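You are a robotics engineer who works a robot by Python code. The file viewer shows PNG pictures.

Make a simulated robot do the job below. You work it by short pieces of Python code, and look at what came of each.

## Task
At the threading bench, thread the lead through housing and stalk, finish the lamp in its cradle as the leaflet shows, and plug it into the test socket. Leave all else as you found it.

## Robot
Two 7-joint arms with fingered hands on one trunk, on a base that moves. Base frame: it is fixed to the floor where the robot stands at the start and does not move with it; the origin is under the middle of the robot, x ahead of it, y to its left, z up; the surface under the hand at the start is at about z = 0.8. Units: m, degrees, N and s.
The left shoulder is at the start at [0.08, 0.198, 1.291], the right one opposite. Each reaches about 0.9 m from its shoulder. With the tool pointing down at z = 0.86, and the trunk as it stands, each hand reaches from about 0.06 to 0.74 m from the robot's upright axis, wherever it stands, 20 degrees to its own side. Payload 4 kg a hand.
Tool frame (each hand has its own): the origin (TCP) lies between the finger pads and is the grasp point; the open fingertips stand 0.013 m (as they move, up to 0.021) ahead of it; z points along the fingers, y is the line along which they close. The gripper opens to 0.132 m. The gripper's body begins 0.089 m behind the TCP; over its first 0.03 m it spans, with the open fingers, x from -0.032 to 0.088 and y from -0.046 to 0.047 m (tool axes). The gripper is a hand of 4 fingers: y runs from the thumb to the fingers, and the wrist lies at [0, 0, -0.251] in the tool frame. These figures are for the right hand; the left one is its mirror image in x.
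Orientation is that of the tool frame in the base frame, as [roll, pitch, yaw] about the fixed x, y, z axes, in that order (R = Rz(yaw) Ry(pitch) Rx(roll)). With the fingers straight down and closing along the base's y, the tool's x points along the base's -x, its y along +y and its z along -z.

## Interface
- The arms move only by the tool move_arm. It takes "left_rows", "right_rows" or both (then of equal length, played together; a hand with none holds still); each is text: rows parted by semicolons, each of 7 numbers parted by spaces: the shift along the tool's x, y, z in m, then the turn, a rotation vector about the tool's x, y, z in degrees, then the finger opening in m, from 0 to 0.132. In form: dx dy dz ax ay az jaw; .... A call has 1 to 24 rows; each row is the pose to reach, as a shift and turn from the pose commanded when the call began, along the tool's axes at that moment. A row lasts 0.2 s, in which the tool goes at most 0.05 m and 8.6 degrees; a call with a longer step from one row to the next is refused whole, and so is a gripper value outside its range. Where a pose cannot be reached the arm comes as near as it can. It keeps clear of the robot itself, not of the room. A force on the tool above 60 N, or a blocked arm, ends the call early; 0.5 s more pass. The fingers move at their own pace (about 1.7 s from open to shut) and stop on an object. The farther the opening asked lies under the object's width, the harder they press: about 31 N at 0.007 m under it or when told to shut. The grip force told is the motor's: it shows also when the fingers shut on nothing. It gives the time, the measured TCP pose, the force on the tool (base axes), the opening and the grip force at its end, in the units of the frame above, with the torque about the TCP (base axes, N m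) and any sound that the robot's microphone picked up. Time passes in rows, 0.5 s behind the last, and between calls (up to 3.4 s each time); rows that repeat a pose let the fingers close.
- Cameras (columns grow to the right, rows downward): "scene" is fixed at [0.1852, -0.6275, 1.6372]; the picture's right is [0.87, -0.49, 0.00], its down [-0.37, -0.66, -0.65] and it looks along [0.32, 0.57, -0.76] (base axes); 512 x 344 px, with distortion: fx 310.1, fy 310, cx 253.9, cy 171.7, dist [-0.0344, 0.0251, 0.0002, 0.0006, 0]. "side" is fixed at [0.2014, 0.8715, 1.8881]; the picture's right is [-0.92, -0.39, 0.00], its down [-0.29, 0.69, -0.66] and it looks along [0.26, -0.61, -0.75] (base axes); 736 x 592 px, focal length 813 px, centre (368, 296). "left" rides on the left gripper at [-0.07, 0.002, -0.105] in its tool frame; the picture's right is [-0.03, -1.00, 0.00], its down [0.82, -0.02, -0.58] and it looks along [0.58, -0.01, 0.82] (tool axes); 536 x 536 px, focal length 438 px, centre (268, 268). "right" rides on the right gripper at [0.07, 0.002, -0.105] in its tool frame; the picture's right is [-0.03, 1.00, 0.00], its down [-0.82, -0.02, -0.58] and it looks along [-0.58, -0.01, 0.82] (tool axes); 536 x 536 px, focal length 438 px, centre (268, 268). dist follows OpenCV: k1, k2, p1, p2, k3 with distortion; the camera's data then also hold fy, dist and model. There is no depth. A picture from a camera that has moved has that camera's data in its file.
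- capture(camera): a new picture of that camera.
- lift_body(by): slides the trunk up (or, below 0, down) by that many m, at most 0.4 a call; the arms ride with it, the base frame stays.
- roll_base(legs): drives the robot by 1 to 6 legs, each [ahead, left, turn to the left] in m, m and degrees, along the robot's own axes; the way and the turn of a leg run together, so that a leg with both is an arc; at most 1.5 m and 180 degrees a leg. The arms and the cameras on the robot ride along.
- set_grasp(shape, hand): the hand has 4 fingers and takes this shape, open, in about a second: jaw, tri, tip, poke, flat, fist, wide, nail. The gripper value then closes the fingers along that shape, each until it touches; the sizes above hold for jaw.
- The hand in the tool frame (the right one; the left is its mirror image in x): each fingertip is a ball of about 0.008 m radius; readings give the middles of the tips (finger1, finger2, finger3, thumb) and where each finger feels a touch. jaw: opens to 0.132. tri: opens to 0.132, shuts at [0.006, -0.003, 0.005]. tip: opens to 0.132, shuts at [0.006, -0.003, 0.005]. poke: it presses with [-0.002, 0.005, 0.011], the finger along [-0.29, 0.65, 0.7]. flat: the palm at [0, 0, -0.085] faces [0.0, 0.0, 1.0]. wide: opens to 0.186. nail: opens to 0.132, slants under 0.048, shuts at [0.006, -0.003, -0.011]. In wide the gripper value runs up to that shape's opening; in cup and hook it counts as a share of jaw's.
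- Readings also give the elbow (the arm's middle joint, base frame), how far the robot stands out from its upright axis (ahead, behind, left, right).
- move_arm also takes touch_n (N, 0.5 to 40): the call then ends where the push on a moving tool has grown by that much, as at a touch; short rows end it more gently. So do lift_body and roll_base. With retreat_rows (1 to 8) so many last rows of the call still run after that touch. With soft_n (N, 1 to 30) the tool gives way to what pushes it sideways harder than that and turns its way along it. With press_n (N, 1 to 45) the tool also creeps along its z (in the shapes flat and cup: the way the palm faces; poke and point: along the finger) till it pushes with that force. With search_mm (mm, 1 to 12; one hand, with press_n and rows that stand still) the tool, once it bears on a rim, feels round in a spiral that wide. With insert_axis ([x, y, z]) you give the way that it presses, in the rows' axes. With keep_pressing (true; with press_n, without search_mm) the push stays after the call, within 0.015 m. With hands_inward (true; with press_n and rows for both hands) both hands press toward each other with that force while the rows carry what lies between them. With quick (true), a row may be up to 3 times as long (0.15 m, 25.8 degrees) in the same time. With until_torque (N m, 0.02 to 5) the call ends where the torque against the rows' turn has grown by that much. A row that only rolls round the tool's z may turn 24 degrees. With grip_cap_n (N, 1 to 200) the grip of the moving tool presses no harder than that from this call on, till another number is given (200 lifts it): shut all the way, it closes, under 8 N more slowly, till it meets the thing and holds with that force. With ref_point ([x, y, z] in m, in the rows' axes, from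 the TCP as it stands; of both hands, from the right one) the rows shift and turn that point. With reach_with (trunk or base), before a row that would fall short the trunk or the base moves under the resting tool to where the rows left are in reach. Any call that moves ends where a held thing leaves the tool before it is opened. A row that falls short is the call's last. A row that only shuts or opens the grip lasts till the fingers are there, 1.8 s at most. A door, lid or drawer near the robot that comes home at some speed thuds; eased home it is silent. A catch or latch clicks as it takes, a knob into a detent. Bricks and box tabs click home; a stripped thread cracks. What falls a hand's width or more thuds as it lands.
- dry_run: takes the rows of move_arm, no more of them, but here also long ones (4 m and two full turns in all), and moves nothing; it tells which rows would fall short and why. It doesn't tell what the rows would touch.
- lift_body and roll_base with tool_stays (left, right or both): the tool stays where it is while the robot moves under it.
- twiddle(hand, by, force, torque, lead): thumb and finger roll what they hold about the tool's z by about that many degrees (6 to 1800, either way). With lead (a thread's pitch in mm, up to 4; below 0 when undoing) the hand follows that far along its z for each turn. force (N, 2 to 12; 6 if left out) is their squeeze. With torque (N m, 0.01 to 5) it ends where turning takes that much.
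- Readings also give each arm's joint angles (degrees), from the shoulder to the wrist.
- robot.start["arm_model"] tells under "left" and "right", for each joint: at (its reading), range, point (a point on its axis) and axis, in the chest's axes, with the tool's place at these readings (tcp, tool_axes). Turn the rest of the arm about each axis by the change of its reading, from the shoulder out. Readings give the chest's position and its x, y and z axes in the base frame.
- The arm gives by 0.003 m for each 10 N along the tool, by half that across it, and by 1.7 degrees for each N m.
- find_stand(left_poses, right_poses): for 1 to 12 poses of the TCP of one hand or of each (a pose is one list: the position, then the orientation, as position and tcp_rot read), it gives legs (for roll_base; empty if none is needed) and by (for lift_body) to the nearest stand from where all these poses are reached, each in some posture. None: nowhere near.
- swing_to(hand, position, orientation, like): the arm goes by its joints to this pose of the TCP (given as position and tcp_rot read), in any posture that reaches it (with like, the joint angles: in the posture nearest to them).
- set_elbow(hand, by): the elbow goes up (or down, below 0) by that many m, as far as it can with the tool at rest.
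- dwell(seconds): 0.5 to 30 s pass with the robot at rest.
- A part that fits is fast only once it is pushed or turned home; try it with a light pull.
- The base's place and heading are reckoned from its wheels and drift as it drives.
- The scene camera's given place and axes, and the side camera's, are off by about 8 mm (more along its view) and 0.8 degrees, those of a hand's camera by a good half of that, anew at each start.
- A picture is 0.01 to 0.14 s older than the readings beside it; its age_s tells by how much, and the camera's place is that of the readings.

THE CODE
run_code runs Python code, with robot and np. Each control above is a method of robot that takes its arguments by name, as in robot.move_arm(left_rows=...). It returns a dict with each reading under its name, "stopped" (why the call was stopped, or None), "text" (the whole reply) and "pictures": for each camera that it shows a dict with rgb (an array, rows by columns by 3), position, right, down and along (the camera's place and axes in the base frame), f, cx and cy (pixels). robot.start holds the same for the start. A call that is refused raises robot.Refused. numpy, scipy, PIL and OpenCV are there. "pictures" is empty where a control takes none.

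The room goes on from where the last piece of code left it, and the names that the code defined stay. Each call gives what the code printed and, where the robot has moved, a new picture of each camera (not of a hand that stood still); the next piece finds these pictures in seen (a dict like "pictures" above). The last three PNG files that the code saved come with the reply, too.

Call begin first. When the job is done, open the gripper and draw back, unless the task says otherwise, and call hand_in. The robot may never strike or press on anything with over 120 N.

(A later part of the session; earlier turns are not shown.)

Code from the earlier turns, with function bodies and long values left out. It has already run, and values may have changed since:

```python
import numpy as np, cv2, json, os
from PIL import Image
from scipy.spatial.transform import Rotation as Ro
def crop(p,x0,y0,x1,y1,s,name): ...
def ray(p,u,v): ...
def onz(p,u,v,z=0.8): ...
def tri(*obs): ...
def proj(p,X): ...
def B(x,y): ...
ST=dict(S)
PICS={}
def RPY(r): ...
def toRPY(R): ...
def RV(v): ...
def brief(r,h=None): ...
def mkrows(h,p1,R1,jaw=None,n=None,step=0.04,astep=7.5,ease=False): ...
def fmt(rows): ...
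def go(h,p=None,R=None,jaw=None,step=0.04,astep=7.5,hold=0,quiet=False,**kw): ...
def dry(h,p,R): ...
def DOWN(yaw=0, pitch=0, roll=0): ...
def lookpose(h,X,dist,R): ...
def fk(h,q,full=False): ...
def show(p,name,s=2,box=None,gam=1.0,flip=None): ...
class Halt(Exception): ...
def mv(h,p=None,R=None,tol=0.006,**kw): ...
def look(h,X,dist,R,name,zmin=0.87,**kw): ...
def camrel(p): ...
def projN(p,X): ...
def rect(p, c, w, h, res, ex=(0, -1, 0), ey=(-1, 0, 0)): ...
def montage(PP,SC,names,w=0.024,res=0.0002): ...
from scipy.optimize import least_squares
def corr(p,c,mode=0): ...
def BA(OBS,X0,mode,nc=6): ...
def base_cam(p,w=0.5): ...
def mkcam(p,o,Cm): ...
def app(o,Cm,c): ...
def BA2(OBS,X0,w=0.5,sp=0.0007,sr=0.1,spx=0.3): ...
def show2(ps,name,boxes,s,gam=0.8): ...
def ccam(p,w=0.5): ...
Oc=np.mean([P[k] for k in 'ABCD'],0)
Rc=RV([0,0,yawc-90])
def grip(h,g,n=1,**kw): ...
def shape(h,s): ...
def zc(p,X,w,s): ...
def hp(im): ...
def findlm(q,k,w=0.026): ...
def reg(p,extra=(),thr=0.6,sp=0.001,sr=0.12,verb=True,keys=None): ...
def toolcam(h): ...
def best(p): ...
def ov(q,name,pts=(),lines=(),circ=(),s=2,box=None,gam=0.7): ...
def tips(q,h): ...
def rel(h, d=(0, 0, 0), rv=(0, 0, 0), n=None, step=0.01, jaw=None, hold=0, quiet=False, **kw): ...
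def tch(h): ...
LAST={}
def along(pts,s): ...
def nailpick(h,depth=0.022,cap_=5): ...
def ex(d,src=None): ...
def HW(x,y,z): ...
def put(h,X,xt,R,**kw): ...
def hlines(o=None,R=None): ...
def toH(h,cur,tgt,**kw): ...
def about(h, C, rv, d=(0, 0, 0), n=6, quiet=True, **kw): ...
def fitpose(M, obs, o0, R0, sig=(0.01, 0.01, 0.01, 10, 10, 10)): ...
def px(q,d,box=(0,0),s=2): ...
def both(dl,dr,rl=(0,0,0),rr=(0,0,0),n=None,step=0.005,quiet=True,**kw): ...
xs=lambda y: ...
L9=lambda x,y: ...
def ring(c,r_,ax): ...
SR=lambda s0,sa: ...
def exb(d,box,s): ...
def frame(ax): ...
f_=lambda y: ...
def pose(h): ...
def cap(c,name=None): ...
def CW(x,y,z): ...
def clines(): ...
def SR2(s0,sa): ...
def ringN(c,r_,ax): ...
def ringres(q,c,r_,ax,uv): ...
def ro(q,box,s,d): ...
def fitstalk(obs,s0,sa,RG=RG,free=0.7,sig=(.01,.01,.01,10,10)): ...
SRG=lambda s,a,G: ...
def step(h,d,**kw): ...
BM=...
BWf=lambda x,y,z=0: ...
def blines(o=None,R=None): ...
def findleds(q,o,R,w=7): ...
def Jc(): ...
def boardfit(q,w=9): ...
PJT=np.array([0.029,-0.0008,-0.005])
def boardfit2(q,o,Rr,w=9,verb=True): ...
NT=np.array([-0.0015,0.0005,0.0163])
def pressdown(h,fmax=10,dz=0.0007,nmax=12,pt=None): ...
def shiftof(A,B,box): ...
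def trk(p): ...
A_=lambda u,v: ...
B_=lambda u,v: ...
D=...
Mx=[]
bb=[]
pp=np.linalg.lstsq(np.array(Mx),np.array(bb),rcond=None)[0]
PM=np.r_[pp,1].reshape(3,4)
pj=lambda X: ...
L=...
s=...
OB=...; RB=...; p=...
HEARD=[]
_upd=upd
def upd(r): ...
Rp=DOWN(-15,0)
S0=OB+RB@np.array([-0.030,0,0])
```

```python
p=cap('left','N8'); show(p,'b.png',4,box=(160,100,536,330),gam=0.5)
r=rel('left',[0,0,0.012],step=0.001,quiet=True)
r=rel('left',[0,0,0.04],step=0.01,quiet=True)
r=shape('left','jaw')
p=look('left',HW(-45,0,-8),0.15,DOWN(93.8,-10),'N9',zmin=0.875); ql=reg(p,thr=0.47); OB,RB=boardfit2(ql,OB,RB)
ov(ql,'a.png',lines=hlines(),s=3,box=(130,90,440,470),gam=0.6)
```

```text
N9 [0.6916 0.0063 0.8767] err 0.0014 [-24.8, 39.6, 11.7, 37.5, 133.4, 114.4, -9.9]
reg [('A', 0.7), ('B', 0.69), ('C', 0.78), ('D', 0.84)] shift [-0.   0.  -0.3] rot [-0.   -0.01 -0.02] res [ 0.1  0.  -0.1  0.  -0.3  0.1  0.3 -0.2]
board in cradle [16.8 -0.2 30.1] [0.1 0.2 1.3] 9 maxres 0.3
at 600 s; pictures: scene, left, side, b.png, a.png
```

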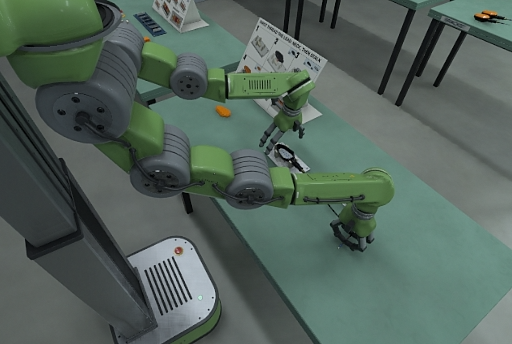

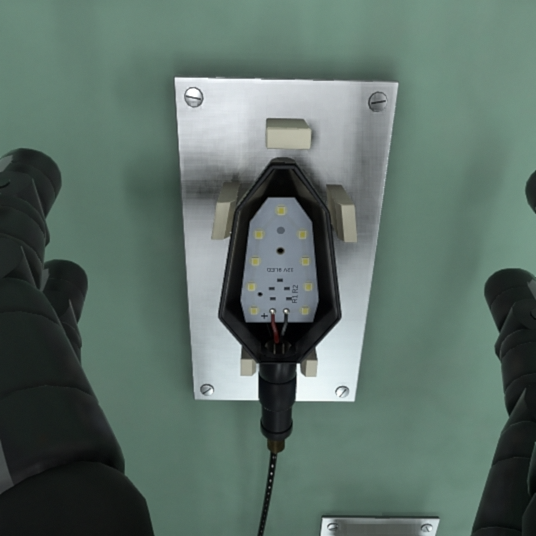

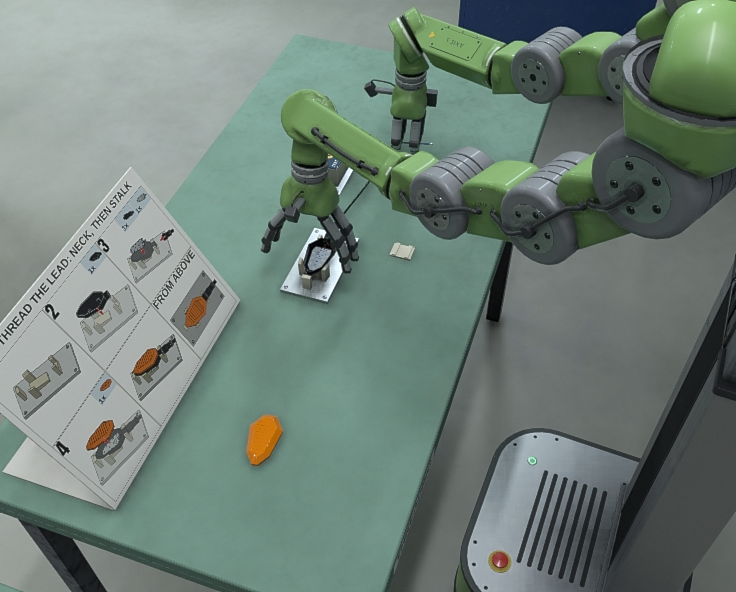

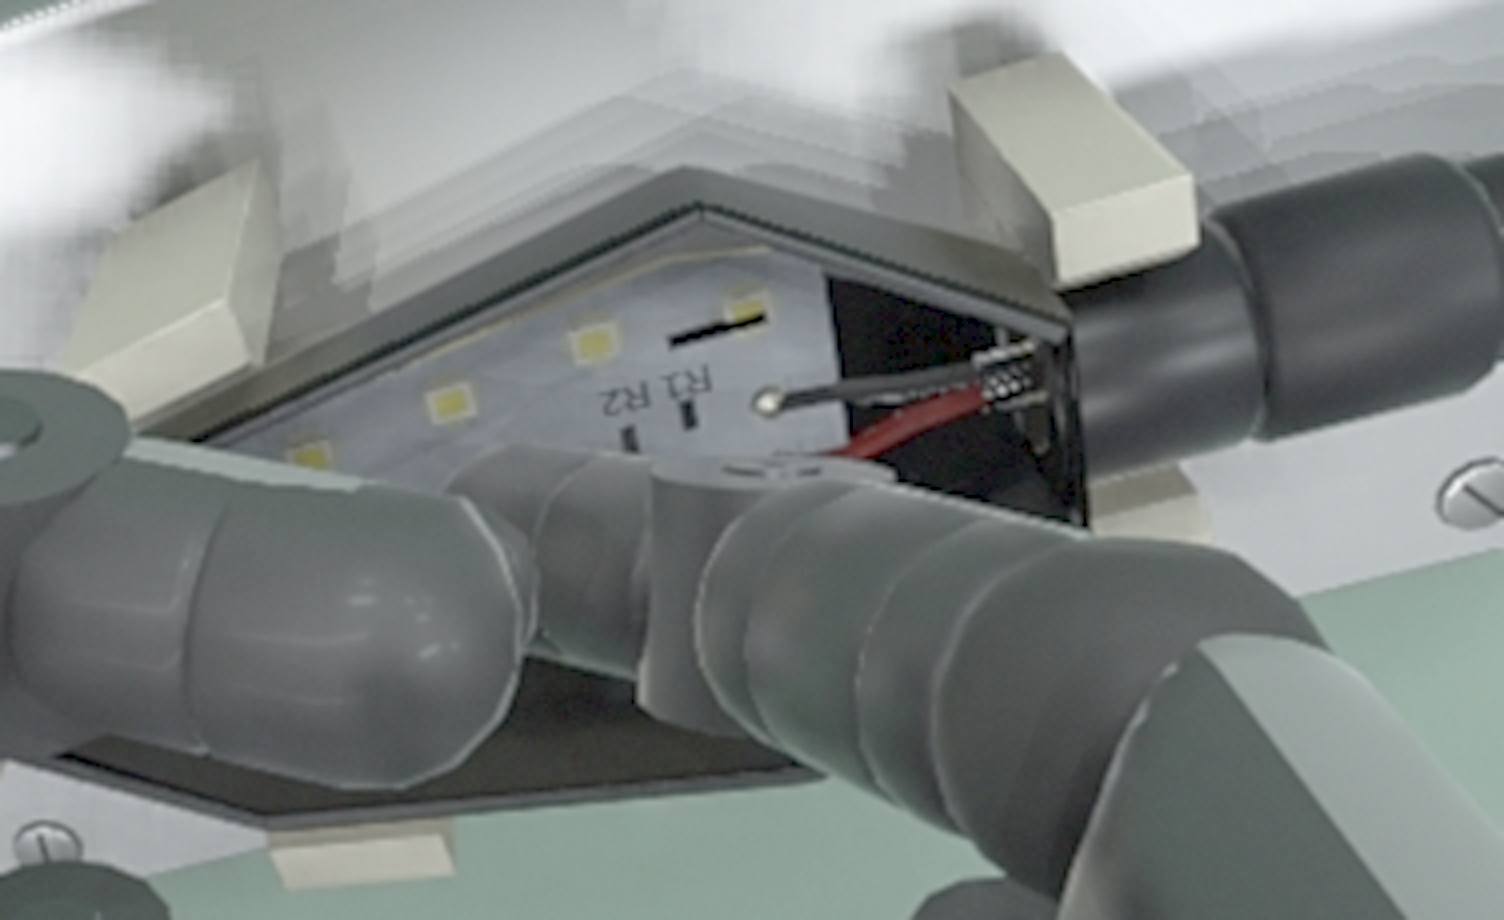

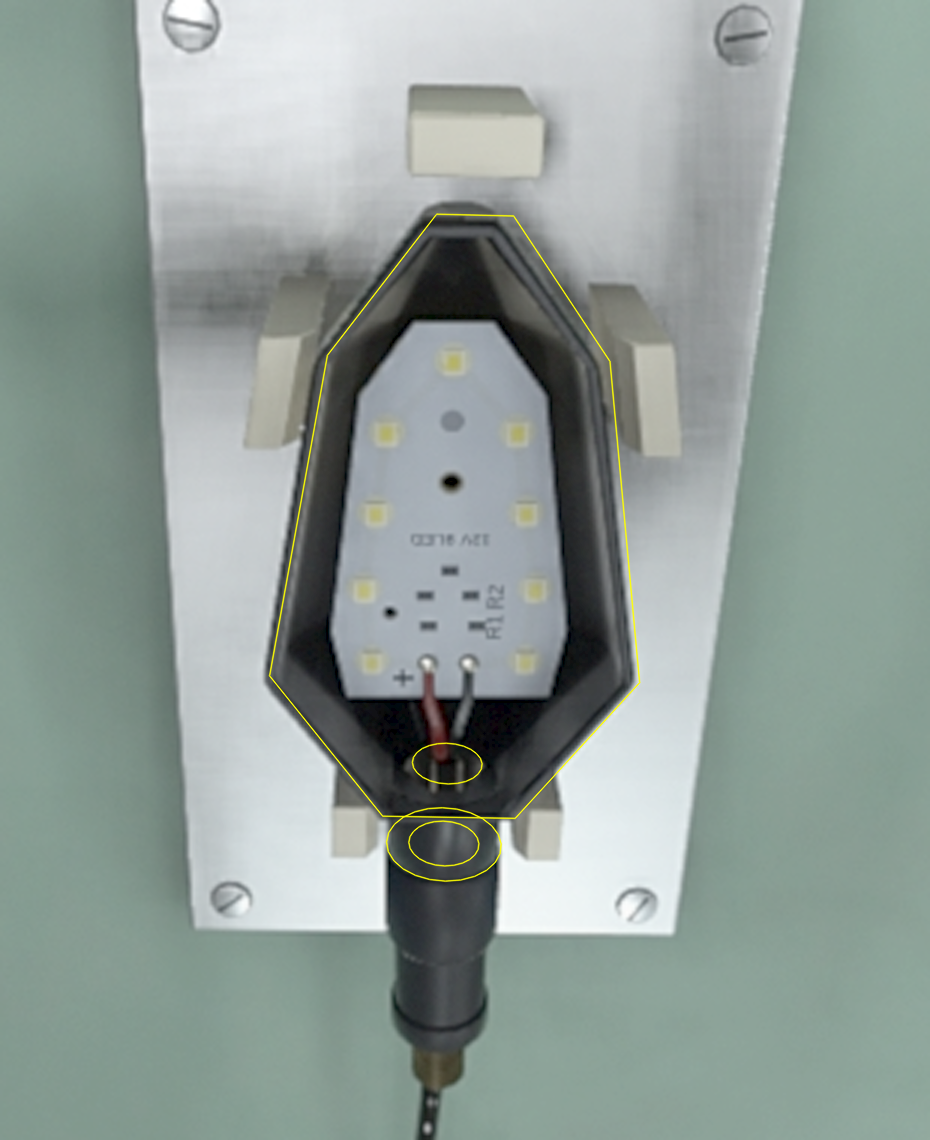

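```python
for j in robot.start['arm_model']['right']['joints'] if 'joints' in robot.start['arm_model']['right'] else robot.start['arm_model']['right'].items(): print(j)
SH=np.array([0.7842,-0.2687,0.8518])
TIPT=np.array([-0.051,0,-0.005])
def HOR(a):
    z=np.array([np.cos(np.radians(a)),np.sin(np.radians(a)),0]); x=np.array([0,0,1.]); return np.array([x,np.cross(z,x),z]).T
for a in(0,20,40,60,80):
    R=HOR(a); p=SH+[0,0,0.015]-R@TIPT; print('---',a,p); dry('right',p,R)
brief(LAST)
```

```text
('at', [39.41, 28.05, 17.23, 72.57, 106.81, 162.87, -22.62])
('range', [[-107.0, 107.0], [-66.0, 124.0], [-26.0, 95.0], [2.0, 147.0], [-164.0, 164.0], [-164.0, 164.0], [-172.0, 172.0]])
('point', [[0.0773, -0.1971, 0.1004], [0.0775, -0.1971, 0.0004], [0.1388, -0.2473, -0.1477], [0.2508, -0.3392, -0.24], [0.3304, -0.4047, -0.2261], [0.472, -0.5211, -0.1289], [0.4722, -0.5211, -0.1989]])
('axis', [[0.002, -0.0003, -1.0], [-0.6348, -0.7727, -0.001], [-0.6348, -0.7727, -0.001], [-0.6348, -0.7727, -0.001], [0.6823, -0.5611, 0.4687], [0.8009, -0.3332, -0.4976], [0.0031, -0.0002, -1.0]])
('slides', [False, False, False, False, False, False, False])
('tcp', [0.4728, -0.5211, -0.3802])
('tool_axes', [[-1.0, 0.0, -0.0031], [0.0, 1.0, -0.0002], [0.0031, -0.0002, -1.0]])
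--- 0 [ 0.7892 -0.2687  0.9178]
right hand would fall short: row 2, 3, 4, 5, 6 (row 2: joint 5 at its end (1 is at the shoulder); short by 0.014 m and 6.0 degrees; another posture of the arm reaches the last pose; with reach_with the robot looks for a place from which the rows are in reach)
right fingertips at the last pose, as now bent (base frame): [[0.776, -0.277, 0.936], [0.776, -0.277, 0.9], [0.776, -0.262, 0.899], [0.776, -0.261, 0.935]]
--- 20 [ 0.7889 -0.267   0.9178]
right hand would fall short: row 2, 3, 4, 5, 6 (row 2: joint 5 at its end (1 is at the shoulder); short by 0.022 m and 10.0 degrees; another posture of the arm reaches the last pose; with reach_with the robot looks for a place from which the rows are in reach)
right fingertips at the last pose, as now bent (base frame): [[0.779, -0.278, 0.936], [0.779, -0.278, 0.9], [0.774, -0.264, 0.899], [0.774, -0.263, 0.935]]
--- 40 [ 0.788  -0.2655  0.9178]
right hand would fall short: row 2, 3, 4, 5, 6 (row 2: joint 5 at its end (1 is at the shoulder); short by 0.025 m and 12.0 degrees; the last pose is in reach with the trunk moved by -0.1 m; with reach_with the robot looks for a place from which the rows are in reach)
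right fingertips at the last pose, as now bent (base frame): [[0.782, -0.279, 0.936], [0.782, -0.279, 0.9], [0.773, -0.268, 0.899], [0.772, -0.267, 0.935]]
--- 60 [ 0.7867 -0.2644  0.9178]
right hand would fall short: row 2, 3, 4, 5, 6 (row 2: joint 5 at its end (1 is at the shoulder); short by 0.027 m and 13.0 degrees; the last pose is in reach with the trunk moved by -0.25 m; with reach_with the robot looks for a place from which the rows are in reach)
right fingertips at the last pose, as now bent (base frame): [[0.785, -0.278, 0.936], [0.785, -0.279, 0.9], [0.772, -0.271, 0.9], [0.772, -0.27, 0.935]]
--- 80 [ 0.7851 -0.2638  0.9178]
right hand would fall short: row 2, 3, 4, 5, 6 (row 2: joint 5, 7 at its end (1 is at the shoulder); short by 0.027 m and 15.0 degrees; the last pose is in reach with the trunk moved by -0.4 m; with reach_with the robot looks for a place from which the rows are in reach)
right fingertips at the last pose, as now bent (base frame): [[0.788, -0.277, 0.936], [0.788, -0.277, 0.9], [0.773, -0.274, 0.9], [0.772, -0.274, 0.936]]
left p [0.6905, 0.0057, 0.8767] r [179.8, 10.0, -86.4] F [-0.1, 0.5, -0.6] T [0.01, -0.01, -0.01] gap 0.1313 gf 0.1 j [-24.8, 39.6, 11.7, 37.5, 133.4, 114.4, -9.9]
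right p [0.6631, -0.3925, 0.8227] r [-179.7, -0.1, 11.7] F [-0.2, -0.2, -0.6] T [-0.02, -0.03, -0.03] gap 0.001 gf 3.2 j [22.6, 23.2, 28.8, 31.6, 149.3, 100.3, -154.9]
  t 600.4 stopped None {'right_touch': [[0.0149, 0.001, -0.0053], [-0.0153, 0.0022, -0.0044], [-0.0147, -0.002, -0.0045], [0.023, -0.0029, -0.0045]], "left joints allow a turn about the tool's z of": [170.0, -180.0], 'stops so far': 2}
at 600 s; pictures: scene, side
```

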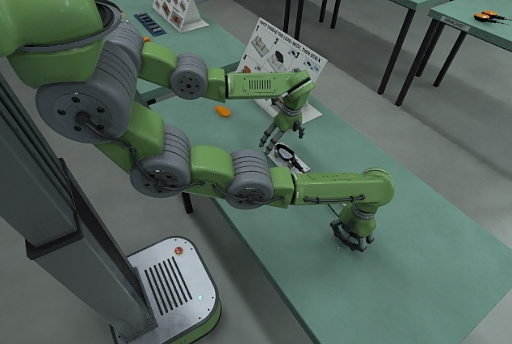

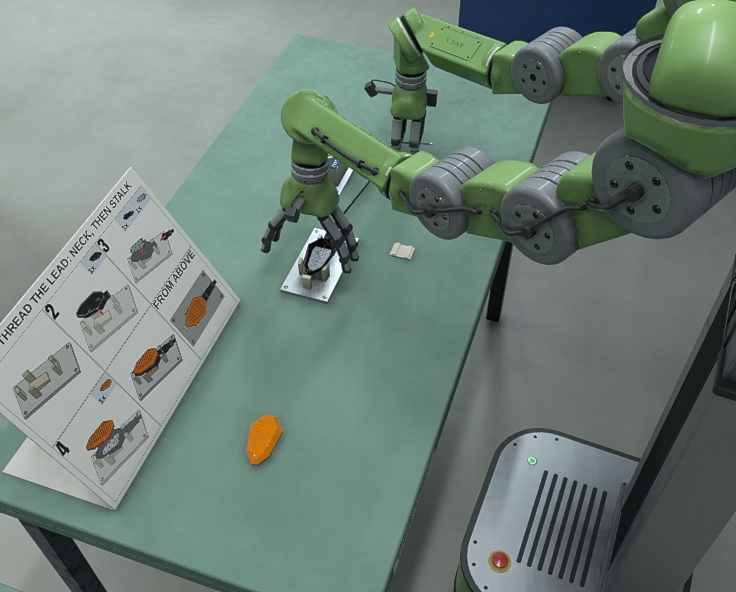

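```python
AM=robot.start['arm_model']
def chest():
    C=np.array(ST['chest axes']).T; U,_,Vt=np.linalg.svd(C); return np.array(ST['chest position']),U@Vt
def fk(h,q,dz=0,dx=0,full=False):
    m=AM[h]; R=np.eye(3); t=np.zeros(3); pts=[]
    for i in range(7):
        p=np.array(m['point'][i]); a=np.array(m['axis'][i]); a=a/np.linalg.norm(a); pts.append(R@p+t)
        Ri=RV(a*(q[i]-m['at'][i])); t=R@(p-Ri@p)+t; R=R@Ri
    c,C=chest(); c=c+[dx,0,dz]
    Tx=np.array(m['tool_axes']).T
    out=c+C@(R@np.array(m['tcp'])+t),C@R@Tx
    return (*out,[c+C@p for p in pts]) if full else out
q=np.array(ST['right_joint angles']); p,R,pts=fk('right',q,full=True); print(p,toRPY(R),pose('right')[0],np.round(pts,3))
rng=np.array(AM['right']['range'])
def ik(h,p,R,q0,dz=0,dx=0,w=0.00002):
    def res(q):
        pp,RR=fk(h,q,dz,dx); return np.r_[pp-p,0.1*Ro.from_matrix(RR@R.T).as_rotvec(),w*(q-q0)]
    s=least_squares(res,np.clip(q0,rng[:,0]+1.1,rng[:,1]-1.1),bounds=(rng[:,0]+1,rng[:,1]-1)); return s.x,np.linalg.norm(s.fun[:6])
for dz in(0,-0.1,-0.2):
  for a in(-60,-40,-20,0,20,40,60):
    R=HOR(a); p=SH+[0,0,-0.01]-R@TIPT; out=[]
    for q0 in([15,30,0,30,0,60,0],[15,30,0,30,90,60,-90],[15,30,0,30,-90,60,90]):
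        qq,e=ik('right',p,R,np.array(q0,float),dz)
        out.append((qq.round().astype(int).tolist(),round(e,3)))
    print(dz,a,min(out,key=lambda x:x[1]))
```

```text
[ 0.6619 -0.3942  0.8235] [-179.8784   -0.2736   11.7099] [ 0.6648 -0.3928  0.8227] [[ 0.18  -0.199  1.475]
 [ 0.18  -0.199  1.375]
 [ 0.241 -0.223  1.22 ]
 [ 0.384 -0.282  1.145]
 [ 0.47  -0.317  1.098]
 [ 0.661 -0.395  1.075]
 [ 0.661 -0.395  1.005]]
0 -60 ([-15, 46, -12, 19, 59, 81, 14], np.float64(0.019))
0 -40 ([-12, 31, -2, 26, 46, 71, 23], np.float64(0.0))
0 -20 ([-2, 11, 7, 46, 32, 39, 43], np.float64(0.0))
0 0 ([11, 2, 42, 7, -30, 47, 91], np.float64(0.0))
0 20 ([23, 20, 25, 3, -72, 67, 109], np.float64(0.0))
0 40 ([28, 45, -12, 19, -99, 79, 117], np.float64(0.011))
0 60 ([30, 49, -12, 19, -116, 85, 122], np.float64(0.034))
-0.1 -60 ([-16, 33, 7, 31, 58, 92, -8], np.float64(0.0))
-0.1 -40 ([-12, 6, 22, 53, 66, 61, -5], np.float64(0.0))
-0.1 -20 ([-2, -10, 37, 54, 62, 28, 16], np.float64(0.0))
-0.1 0 ([11, -19, 79, 3, -32, 34, 102], np.float64(0.0))
-0.1 20 ([23, -7, 68, 3, -80, 57, 129], np.float64(0.0))
-0.1 40 ([29, 19, 41, 3, -104, 85, 127], np.float64(0.0))
-0.1 60 ([31, 56, -12, 19, -123, 102, 121], np.float64(0.011))
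-0.2 -60 ([-16, 19, 23, 50, 63, 91, -29], np.float64(0.0))
-0.2 -40 ([-12, -2, 37, 63, 79, 61, -26], np.float64(0.0))
-0.2 -20 ([-2, -28, 77, 39, 77, 26, 1], np.float64(0.0))
-0.2 0 ([11, -13, 35, 79, 50, -18, 50], np.float64(0.0))
-0.2 20 ([23, -19, 92, 3, -89, 52, 146], np.float64(0.0))
-0.2 40 ([29, 5, 69, 3, -109, 82, 143], np.float64(0.0))
-0.2 60 ([31, 41, 28, 3, -126, 110, 126], np.float64(0.0))
at 600 s; pictures: none, as the robot has not moved
```

```python
for a in(-20,-10,0,10,20,30):
    R=HOR(a)
    for dzp in(0.02,-0.012):
        p=SH+[0,0,dzp]-R@TIPT
        qq,e=ik('right',p,R,np.array([15,10,20,30,140,-50,-110.]))
        pts=fk('right',qq,full=True)[2]
        print(a,dzp,qq.round().astype(int).tolist(),round(e,4),'elbow',pts[3].round(3),'w',pts[5].round(3))
```

```text
-20 0.02 [8, 12, -12, 79, 163, -6, -70] 0.0265 elbow [ 0.249 -0.208  1.042] w [ 0.539 -0.248  0.95 ]
-20 -0.012 [9, 14, -12, 72, 163, -11, -67] 0.0291 elbow [ 0.26  -0.21   1.045] w [ 0.539 -0.252  0.925]
-10 0.02 [9, 12, -11, 75, 163, -14, -67] 0.011 elbow [ 0.254 -0.209  1.043] w [ 0.538 -0.252  0.936]
-10 -0.012 [10, 15, -12, 67, 163, -20, -64] 0.014 elbow [ 0.267 -0.213  1.047] w [ 0.538 -0.258  0.91 ]
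0 0.02 [11, -5, 34, 37, 162, -30, -59] 0.0 elbow [ 0.278 -0.218  1.079] w [ 0.538 -0.269  0.923]
0 -0.012 [12, 11, 2, 52, 163, -32, -59] 0.0002 elbow [ 0.283 -0.219  1.055] w [ 0.538 -0.269  0.891]
10 0.02 [18, -2, 42, 22, 144, -45, -38] 0.0 elbow [ 0.302 -0.237  1.1  ] w [ 0.542 -0.311  0.923]
10 -0.012 [18, 7, 28, 21, 150, -50, -43] 0.0 elbow [ 0.319 -0.242  1.091] w [ 0.542 -0.311  0.891]
20 0.02 [23, 7, 39, 11, 137, -60, -27] 0.0 elbow [ 0.333 -0.262  1.118] w [ 0.553 -0.353  0.923]
20 -0.012 [23, 18, 22, 11, 142, -64, -32] 0.0 elbow [ 0.353 -0.27   1.109] w [ 0.553 -0.353  0.891]
30 0.02 [27, 23, 26, 4, 133, -75, -21] 0.0 elbow [ 0.373 -0.294  1.136] w [ 0.571 -0.392  0.923]
30 -0.012 [27, 42, -11, 18, 135, -76, -25] 0.0018 elbow [ 0.385 -0.299  1.123] w [ 0.569 -0.389  0.895]
at 600 s; pictures: none, as the robot has not moved
```

```python
SE=CW(93,0,31.5); print(SE)
t,R=pose('right'); Jp0=t+R@PJT; Lc=np.linalg.norm(Jp0-SE); print(Jp0,Lc)
q0=np.array(ST['right_joint angles'])
R=HOR(12); pf=np.array([0.755,-0.305,0.965])-R@PJT
qf,e=ik('right',pf,R,np.array([18,-2,42,22,144,-45,-38.])); print(qf,e)
Ja=np.array([0.705,-0.350,0.925]); Jb=pf+R@PJT
plan=[]
for j6 in(100,75,50,22,-20,qf[5]):
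    s=(100-j6)/(100-qf[5]); qi=q0+(qf-q0)*s; qi[5]=j6; Jt=Ja+(Jb-Ja)*s
    def res(x):
        q=np.r_[x,qi[4:]]; p,R=fk('right',q); return np.r_[p+R@PJT-Jt,2e-4*(x-qi[:4])]
    x=least_squares(res,qi[:4],bounds=(rng[:4,0]+2,rng[:4,1]-2)).x; q=np.r_[x,qi[4:]]; p,R,pts=fk('right',q,full=True)
    print(q.round(0),'p',p.round(3),'J',(p+R@PJT).round(3),'d %.3f'%np.linalg.norm(p+R@PJT-SE),'z',R[:,2].round(2),'plug',(-R[:,0]).round(2),'tip',(p+R@TIPT).round(3),'cord in tool',(R.T@(SE-Jt)/np.linalg.norm(SE-Jt)).round(2))
    plan.append((q,p,R))
```

```text
[ 0.7002 -0.1245  0.8315]
[ 0.693  -0.3862  0.8278] 0.2618180192972553
[ 25.7501  -8.0652  49.8155  21.2344 134.6522 -52.4361 -26.3257] 1.2374403115182943e-05
[  18.   -3.   54.   50.  149.  100. -155.] p [ 0.681 -0.36   0.913] J [ 0.706 -0.35   0.925] d 0.244 z [ 0.29 -0.09 -0.95] plug [-0.92 -0.29 -0.26] tip [ 0.632 -0.374  0.904] cord in tool [ 0.15 -0.95  0.27]
[  12.  -17.   54.   62.  147.   75. -134.] p [ 0.692 -0.354  0.915] J [ 0.714 -0.343  0.931] d 0.240 z [ 0.53 -0.3  -0.79] plug [-0.84 -0.3  -0.45] tip [ 0.646 -0.367  0.896] cord in tool [ 0.04 -1.    0.03]
[   9.  -23.   52.   64.  144.   50. -113.] p [ 0.705 -0.347  0.917] J [ 0.722 -0.335  0.938] d 0.237 z [ 0.71 -0.37 -0.6 ] plug [-0.71 -0.32 -0.63] tip [ 0.666 -0.362  0.888] cord in tool [-0.06 -0.99 -0.13]
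[ 10. -26.  51.  58. 142.  22. -89.] p [ 0.721 -0.339  0.92 ] J [ 0.731 -0.327  0.945] d 0.234 z [ 0.86 -0.33 -0.38] plug [-0.49 -0.33 -0.81] tip [ 0.692 -0.354  0.881] cord in tool [-0.17 -0.96 -0.21]
[ 18. -21.  52.  40. 138. -20. -54.] p [ 0.746 -0.322  0.928] J [ 0.745 -0.315  0.956] d 0.232 z [ 0.99 -0.09 -0.12] plug [-0.14 -0.21 -0.97] tip [ 0.734 -0.333  0.879] cord in tool [-0.37 -0.91 -0.19]
[ 26.  -8.  50.  21. 135. -52. -26.] p [ 0.76  -0.305  0.936] J [ 0.755 -0.305  0.965] d 0.231 z [0.98 0.21 0.  ] plug [ 0. -0. -1.] tip [ 0.755 -0.306  0.885] cord in tool [-0.58 -0.81 -0.07]
at 600 s; pictures: none, as the robot has not moved
```

```python
p0=cap('right','O0')
r=grip('right',0.0,n=5,grip_cap_n=12); brief(r,'right'); tch('right')
r=upd(robot.dwell(seconds=2)); brief(r,'right'); tch('right')
p1=cap('right','O1')
im=np.hstack([cv2.resize(np.ascontiguousarray(x['rgb'][140:410,200:310]),None,fx=4,fy=4,interpolation=cv2.INTER_CUBIC) for x in(PICS['M4'],p0,p1)])
Image.fromarray((255*(im/255.)**0.6).astype(np.uint8)).save('a.png')
```

```text
right p [0.6628, -0.3924, 0.823] r [-179.8, -0.2, 11.7] F [-0.5, -0.7, 0.2] T [0.0, -0.01, -0.03] gap 0.0002 gf 8.2 j [22.6, 23.2, 28.8, 31.6, 149.3, 100.3, -154.9]
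  t 601.5 stopped None {'left_mean force': [-0.1, -0.12, -0.1], 'right_mean force': [0.11, 0.04, 0.05], 'right_touch': [[0.0147, 0.0017, -0.0039], [-0.015, 0.0015, -0.0049], [-0.0133, -0.0021, -0.0046], [0.023, -0.0034, -0.0041]], "right joints allow a turn about the tool's z of": [330.0, -20.0], 'stops so far': 2}
  tips [[0.0182, 0.0053, -0.0104], [-0.0185, 0.0062, -0.011], [-0.0182, -0.0076, -0.0111], [0.0174, -0.0095, -0.0105]] touch [[0.0147, 0.0017, -0.0039], [-0.015, 0.0015, -0.0049], [-0.0133, -0.0021, -0.0046], [0.023, -0.0034, -0.0041]]
right p [0.6628, -0.3924, 0.8229] r [-179.8, -0.2, 11.7] F [0.2, -0.7, -0.2] T [0.03, 0.03, 0.0] gap 0.0002 gf 7.8 j [22.6, 23.2, 28.8, 31.6, 149.3, 100.3, -154.9]
  t 603.5 stopped None {'left_mean force': [0.08, 0.02, -0.07], 'right_mean force': [-0.12, -0.01, -0.09], 'right_touch': [[0.0155, 0.0017, -0.0044], [-0.0147, 0.0015, -0.0047], [-0.0137, -0.0024, -0.0036], [0.0228, -0.0035, -0.0048]], 'stops so far': 2}
  tips [[0.0182, 0.0053, -0.0104], [-0.0185, 0.0062, -0.011], [-0.0182, -0.0076, -0.0111], [0.0174, -0.0095, -0.0105]] touch [[0.0155, 0.0017, -0.0044], [-0.0147, 0.0015, -0.0047], [-0.0137, -0.0024, -0.0036], [0.0228, -0.0035, -0.0048]]
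at 604 s; pictures: scene, side, a.png
```

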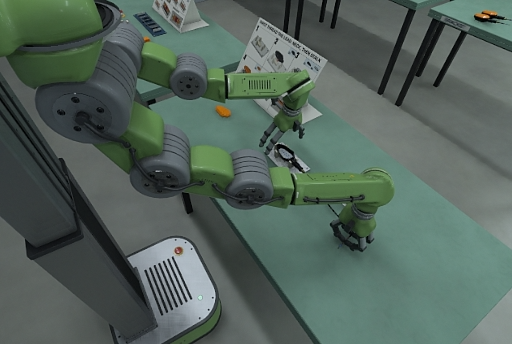

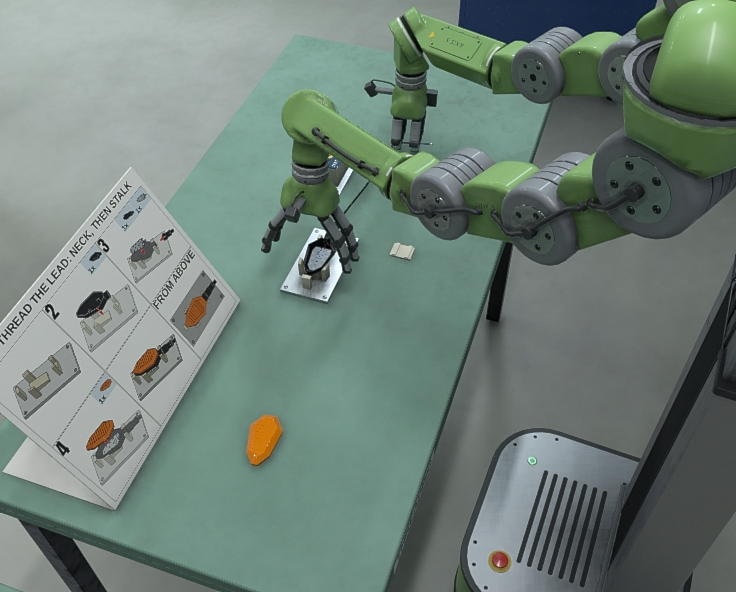

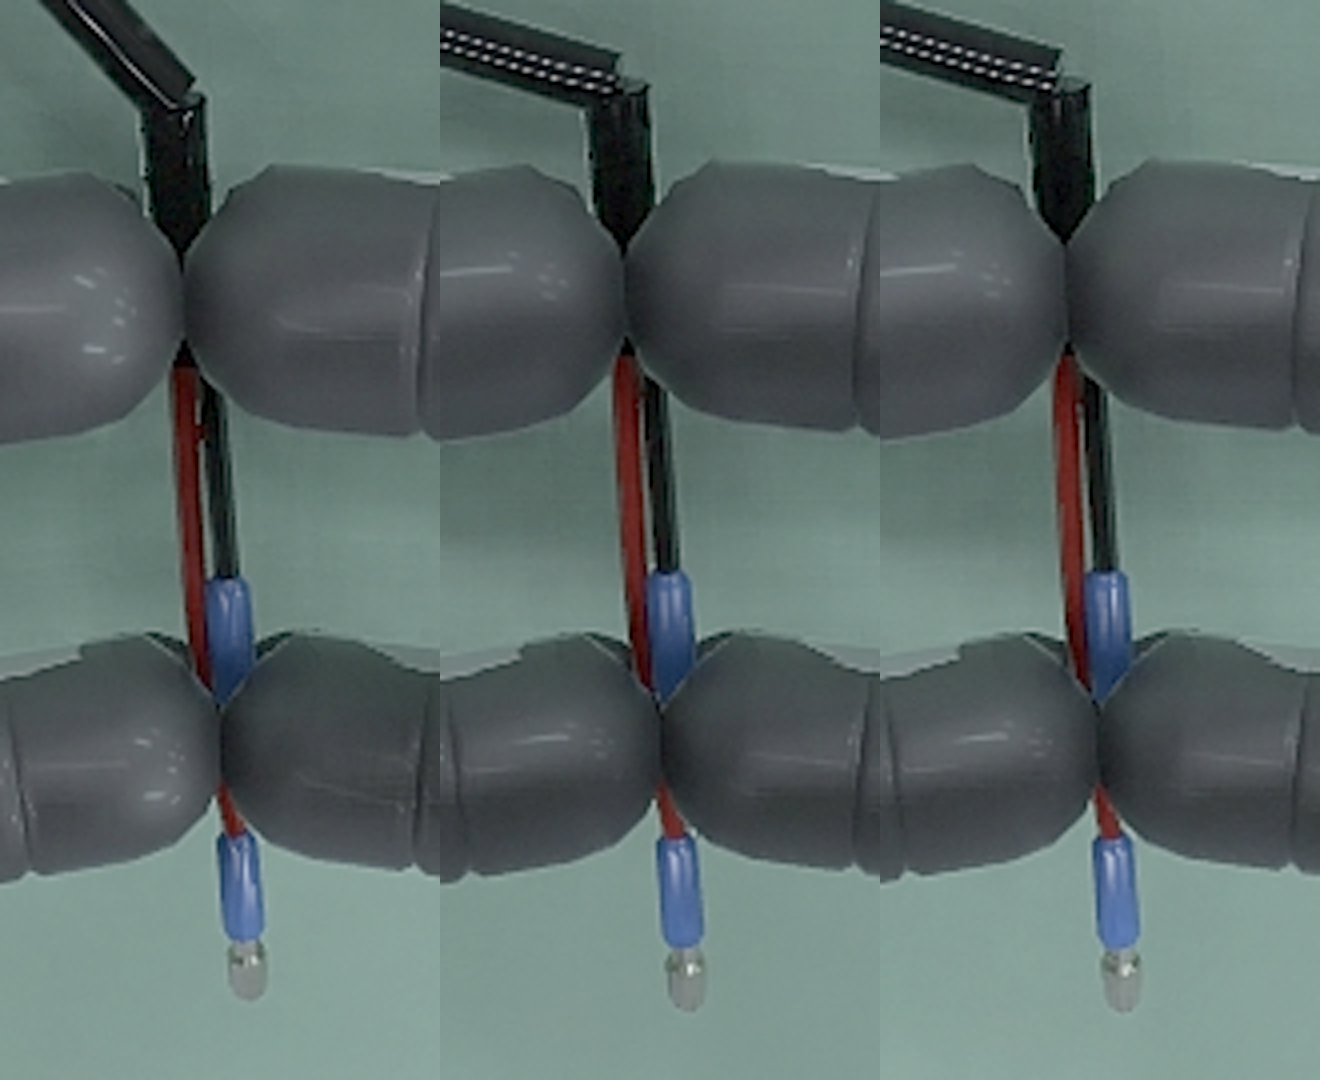

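```python
A0=PICS['N9']['rgb']
def trk(p): return {'board':shiftof(A0,p['rgb'],(255,222,305,300)),'hous':shiftof(A0,p['rgb'],(212,295,236,335)),'screw':shiftof(A0,p['rgb'],(180,85,206,110))}
t,R=pose('right'); J=t+R@PJT
for Jt in([0.695,-0.3815,0.85],[0.698,-0.371,0.885],[0.705,-0.352,0.925]):
    r=rel('right',np.array(Jt)-J,step=0.004,quiet=True,touch_n=3); J=np.array(Jt)
    p=cap('left','O2'); print(round(np.linalg.norm(J-SE),4),trk(p),r['stopped'])
show(p,'a.png',2,gam=0.6)
```

```text
0.2577 {'board': array([ 1.  , -0.75]), 'hous': array([ 1. , -0.5]), 'screw': array([0.25, 0.  ])} None
0.2523 {'board': array([ 0.75, -1.  ]), 'hous': array([ 1. , -0.5]), 'screw': array([0.25, 0.  ])} None
0.246 {'board': array([ 0.75, -1.  ]), 'hous': array([ 1.25, -0.25]), 'screw': array([0.25, 0.  ])} None
at 611 s; pictures: scene, right, side, a.png
```

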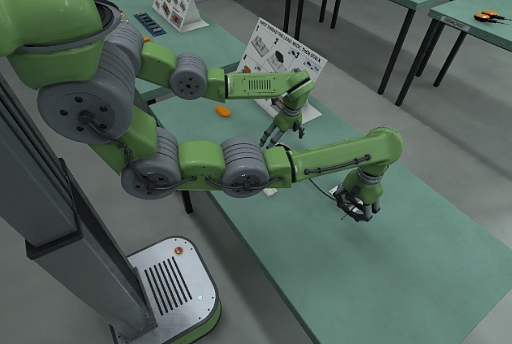

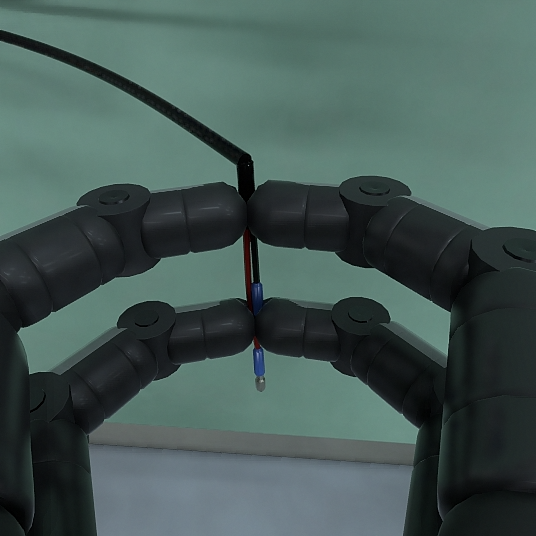

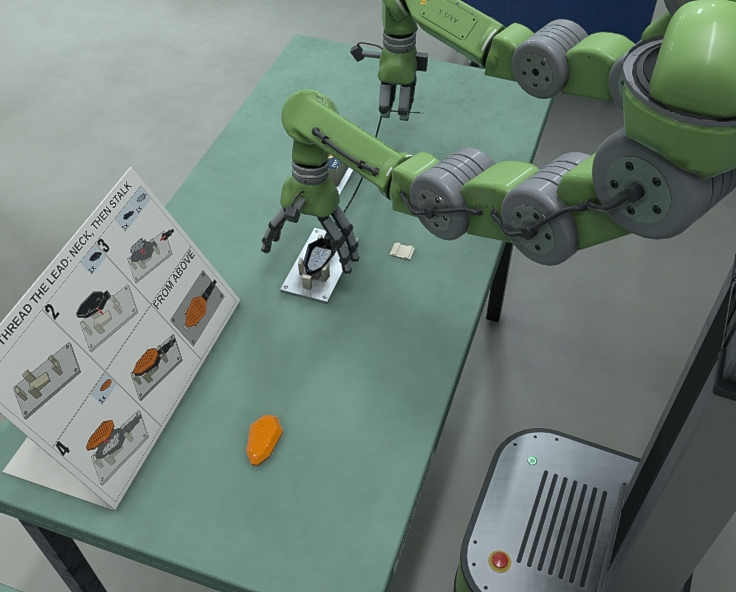

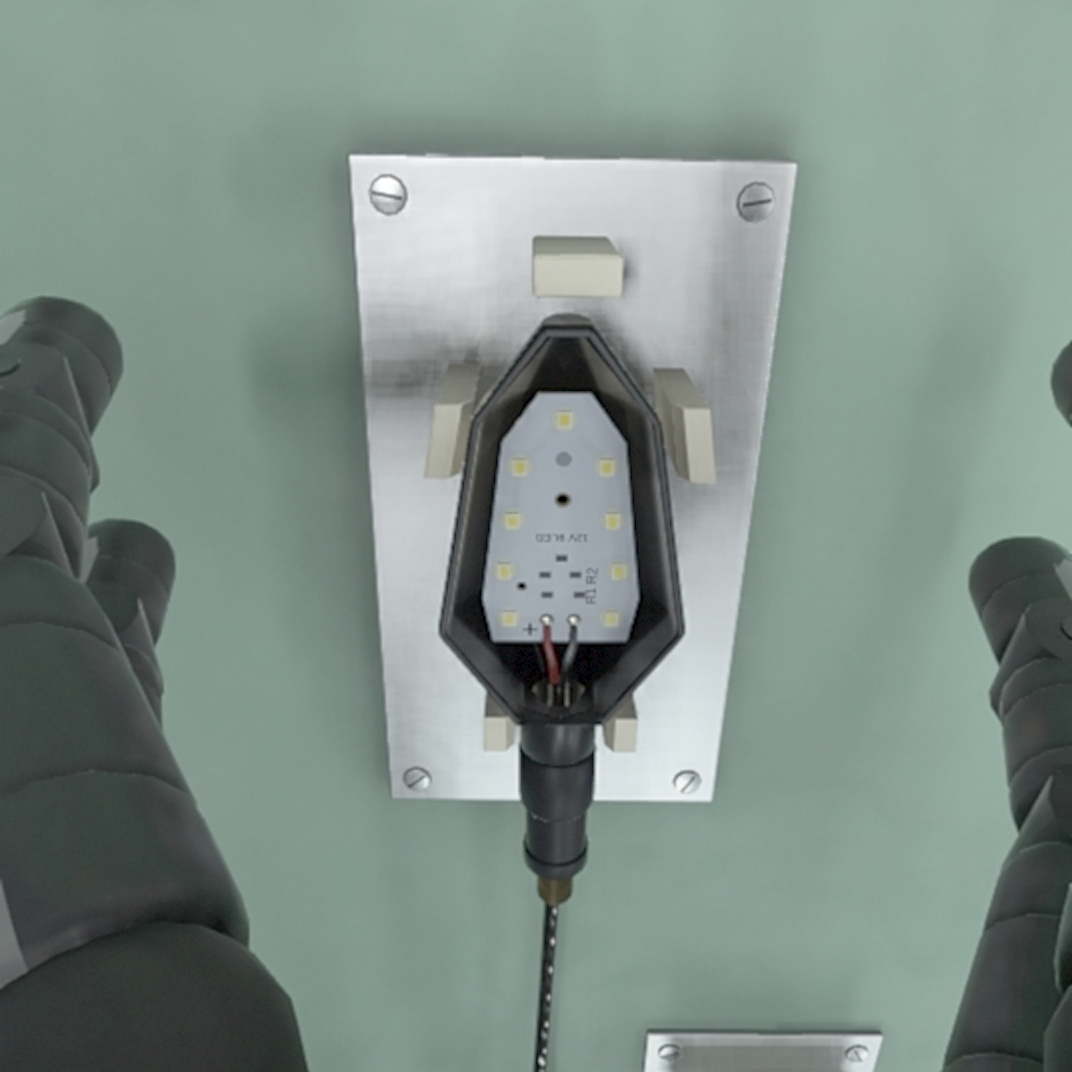

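```python
for q,p,R in plan[1:]:
    try:
        r=upd(robot.swing_to(hand='right',position=[float(x) for x in p],orientation=[float(x) for x in toRPY(R)],like=[float(x) for x in q]))
    except robot.Refused as e:
        print('refused',e); break
    t,Rr=pose('right'); pl=cap('left','O3')
    print(ST['clock'],ST['right_joint angles'],'d %.3f'%np.linalg.norm(t+Rr@PJT-SE),ST['right_wrist_force'],ST['right_finger_force'],r['stopped'],trk(pl))
    if r['stopped'] or LAST.get('right_touch') is None: break
tch('right')
p=cap('right','O3r'); show(p,'a.png',2,gam=0.6); show(pl,'b.png',2,gam=0.6)
```

```text
612.3 [12.2, -12.9, 44.5, 70.5, 145.9, 78.5, -135.6] d 0.240 [-0.1, 0.2, -0.5] 12.1 None {'board': array([ 0.75, -1.25]), 'hous': array([ 1.25, -0.25]), 'screw': array([0.5 , 0.25])}
613.4 [9.3, -16.6, 37.2, 76.3, 144.5, 55.1, -116.4] d 0.237 [0.1, -0.5, 0.8] 12.4 None {'board': array([ 1.5, -1. ]), 'hous': array([ 2.  , -0.25]), 'screw': array([1.25, 1.  ])}
614.7 [10.5, -16.1, 28.5, 77.0, 147.8, 27.9, -98.7] d 0.235 [-1.1, 0.6, -1.1] 12.0 None {'board': array([ 1., -1.]), 'hous': array([1.25, 0.  ]), 'screw': array([0.5, 0.5])}
616.8 [18.2, -20.0, 48.1, 43.6, 136.1, -19.4, -52.2] d 0.232 [0.0, -0.1, 0.7] 12.2 None {'board': array([ 0.5, -1.5]), 'hous': array([ 1.25, -0.25]), 'screw': array([0.25, 0.25])}
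618.1 [25.8, -7.5, 44.0, 28.8, 132.0, -51.0, -23.6] d 0.232 [-0.5, 0.0, -0.1] 11.6 None {'board': array([ 1.25, -1.25]), 'hous': array([2., 0.]), 'screw': array([1.25, 1.  ])}
  tips [[0.0174, 0.0042, -0.0122], [-0.0182, 0.0072, -0.0099], [-0.018, -0.0064, -0.011], [0.0188, -0.0075, -0.0118]] touch [None, [-0.0166, 0.0016, -0.0048], [-0.0191, -0.0022, -0.0044], None]
at 618 s; pictures: scene, right, side, a.png, b.png
```

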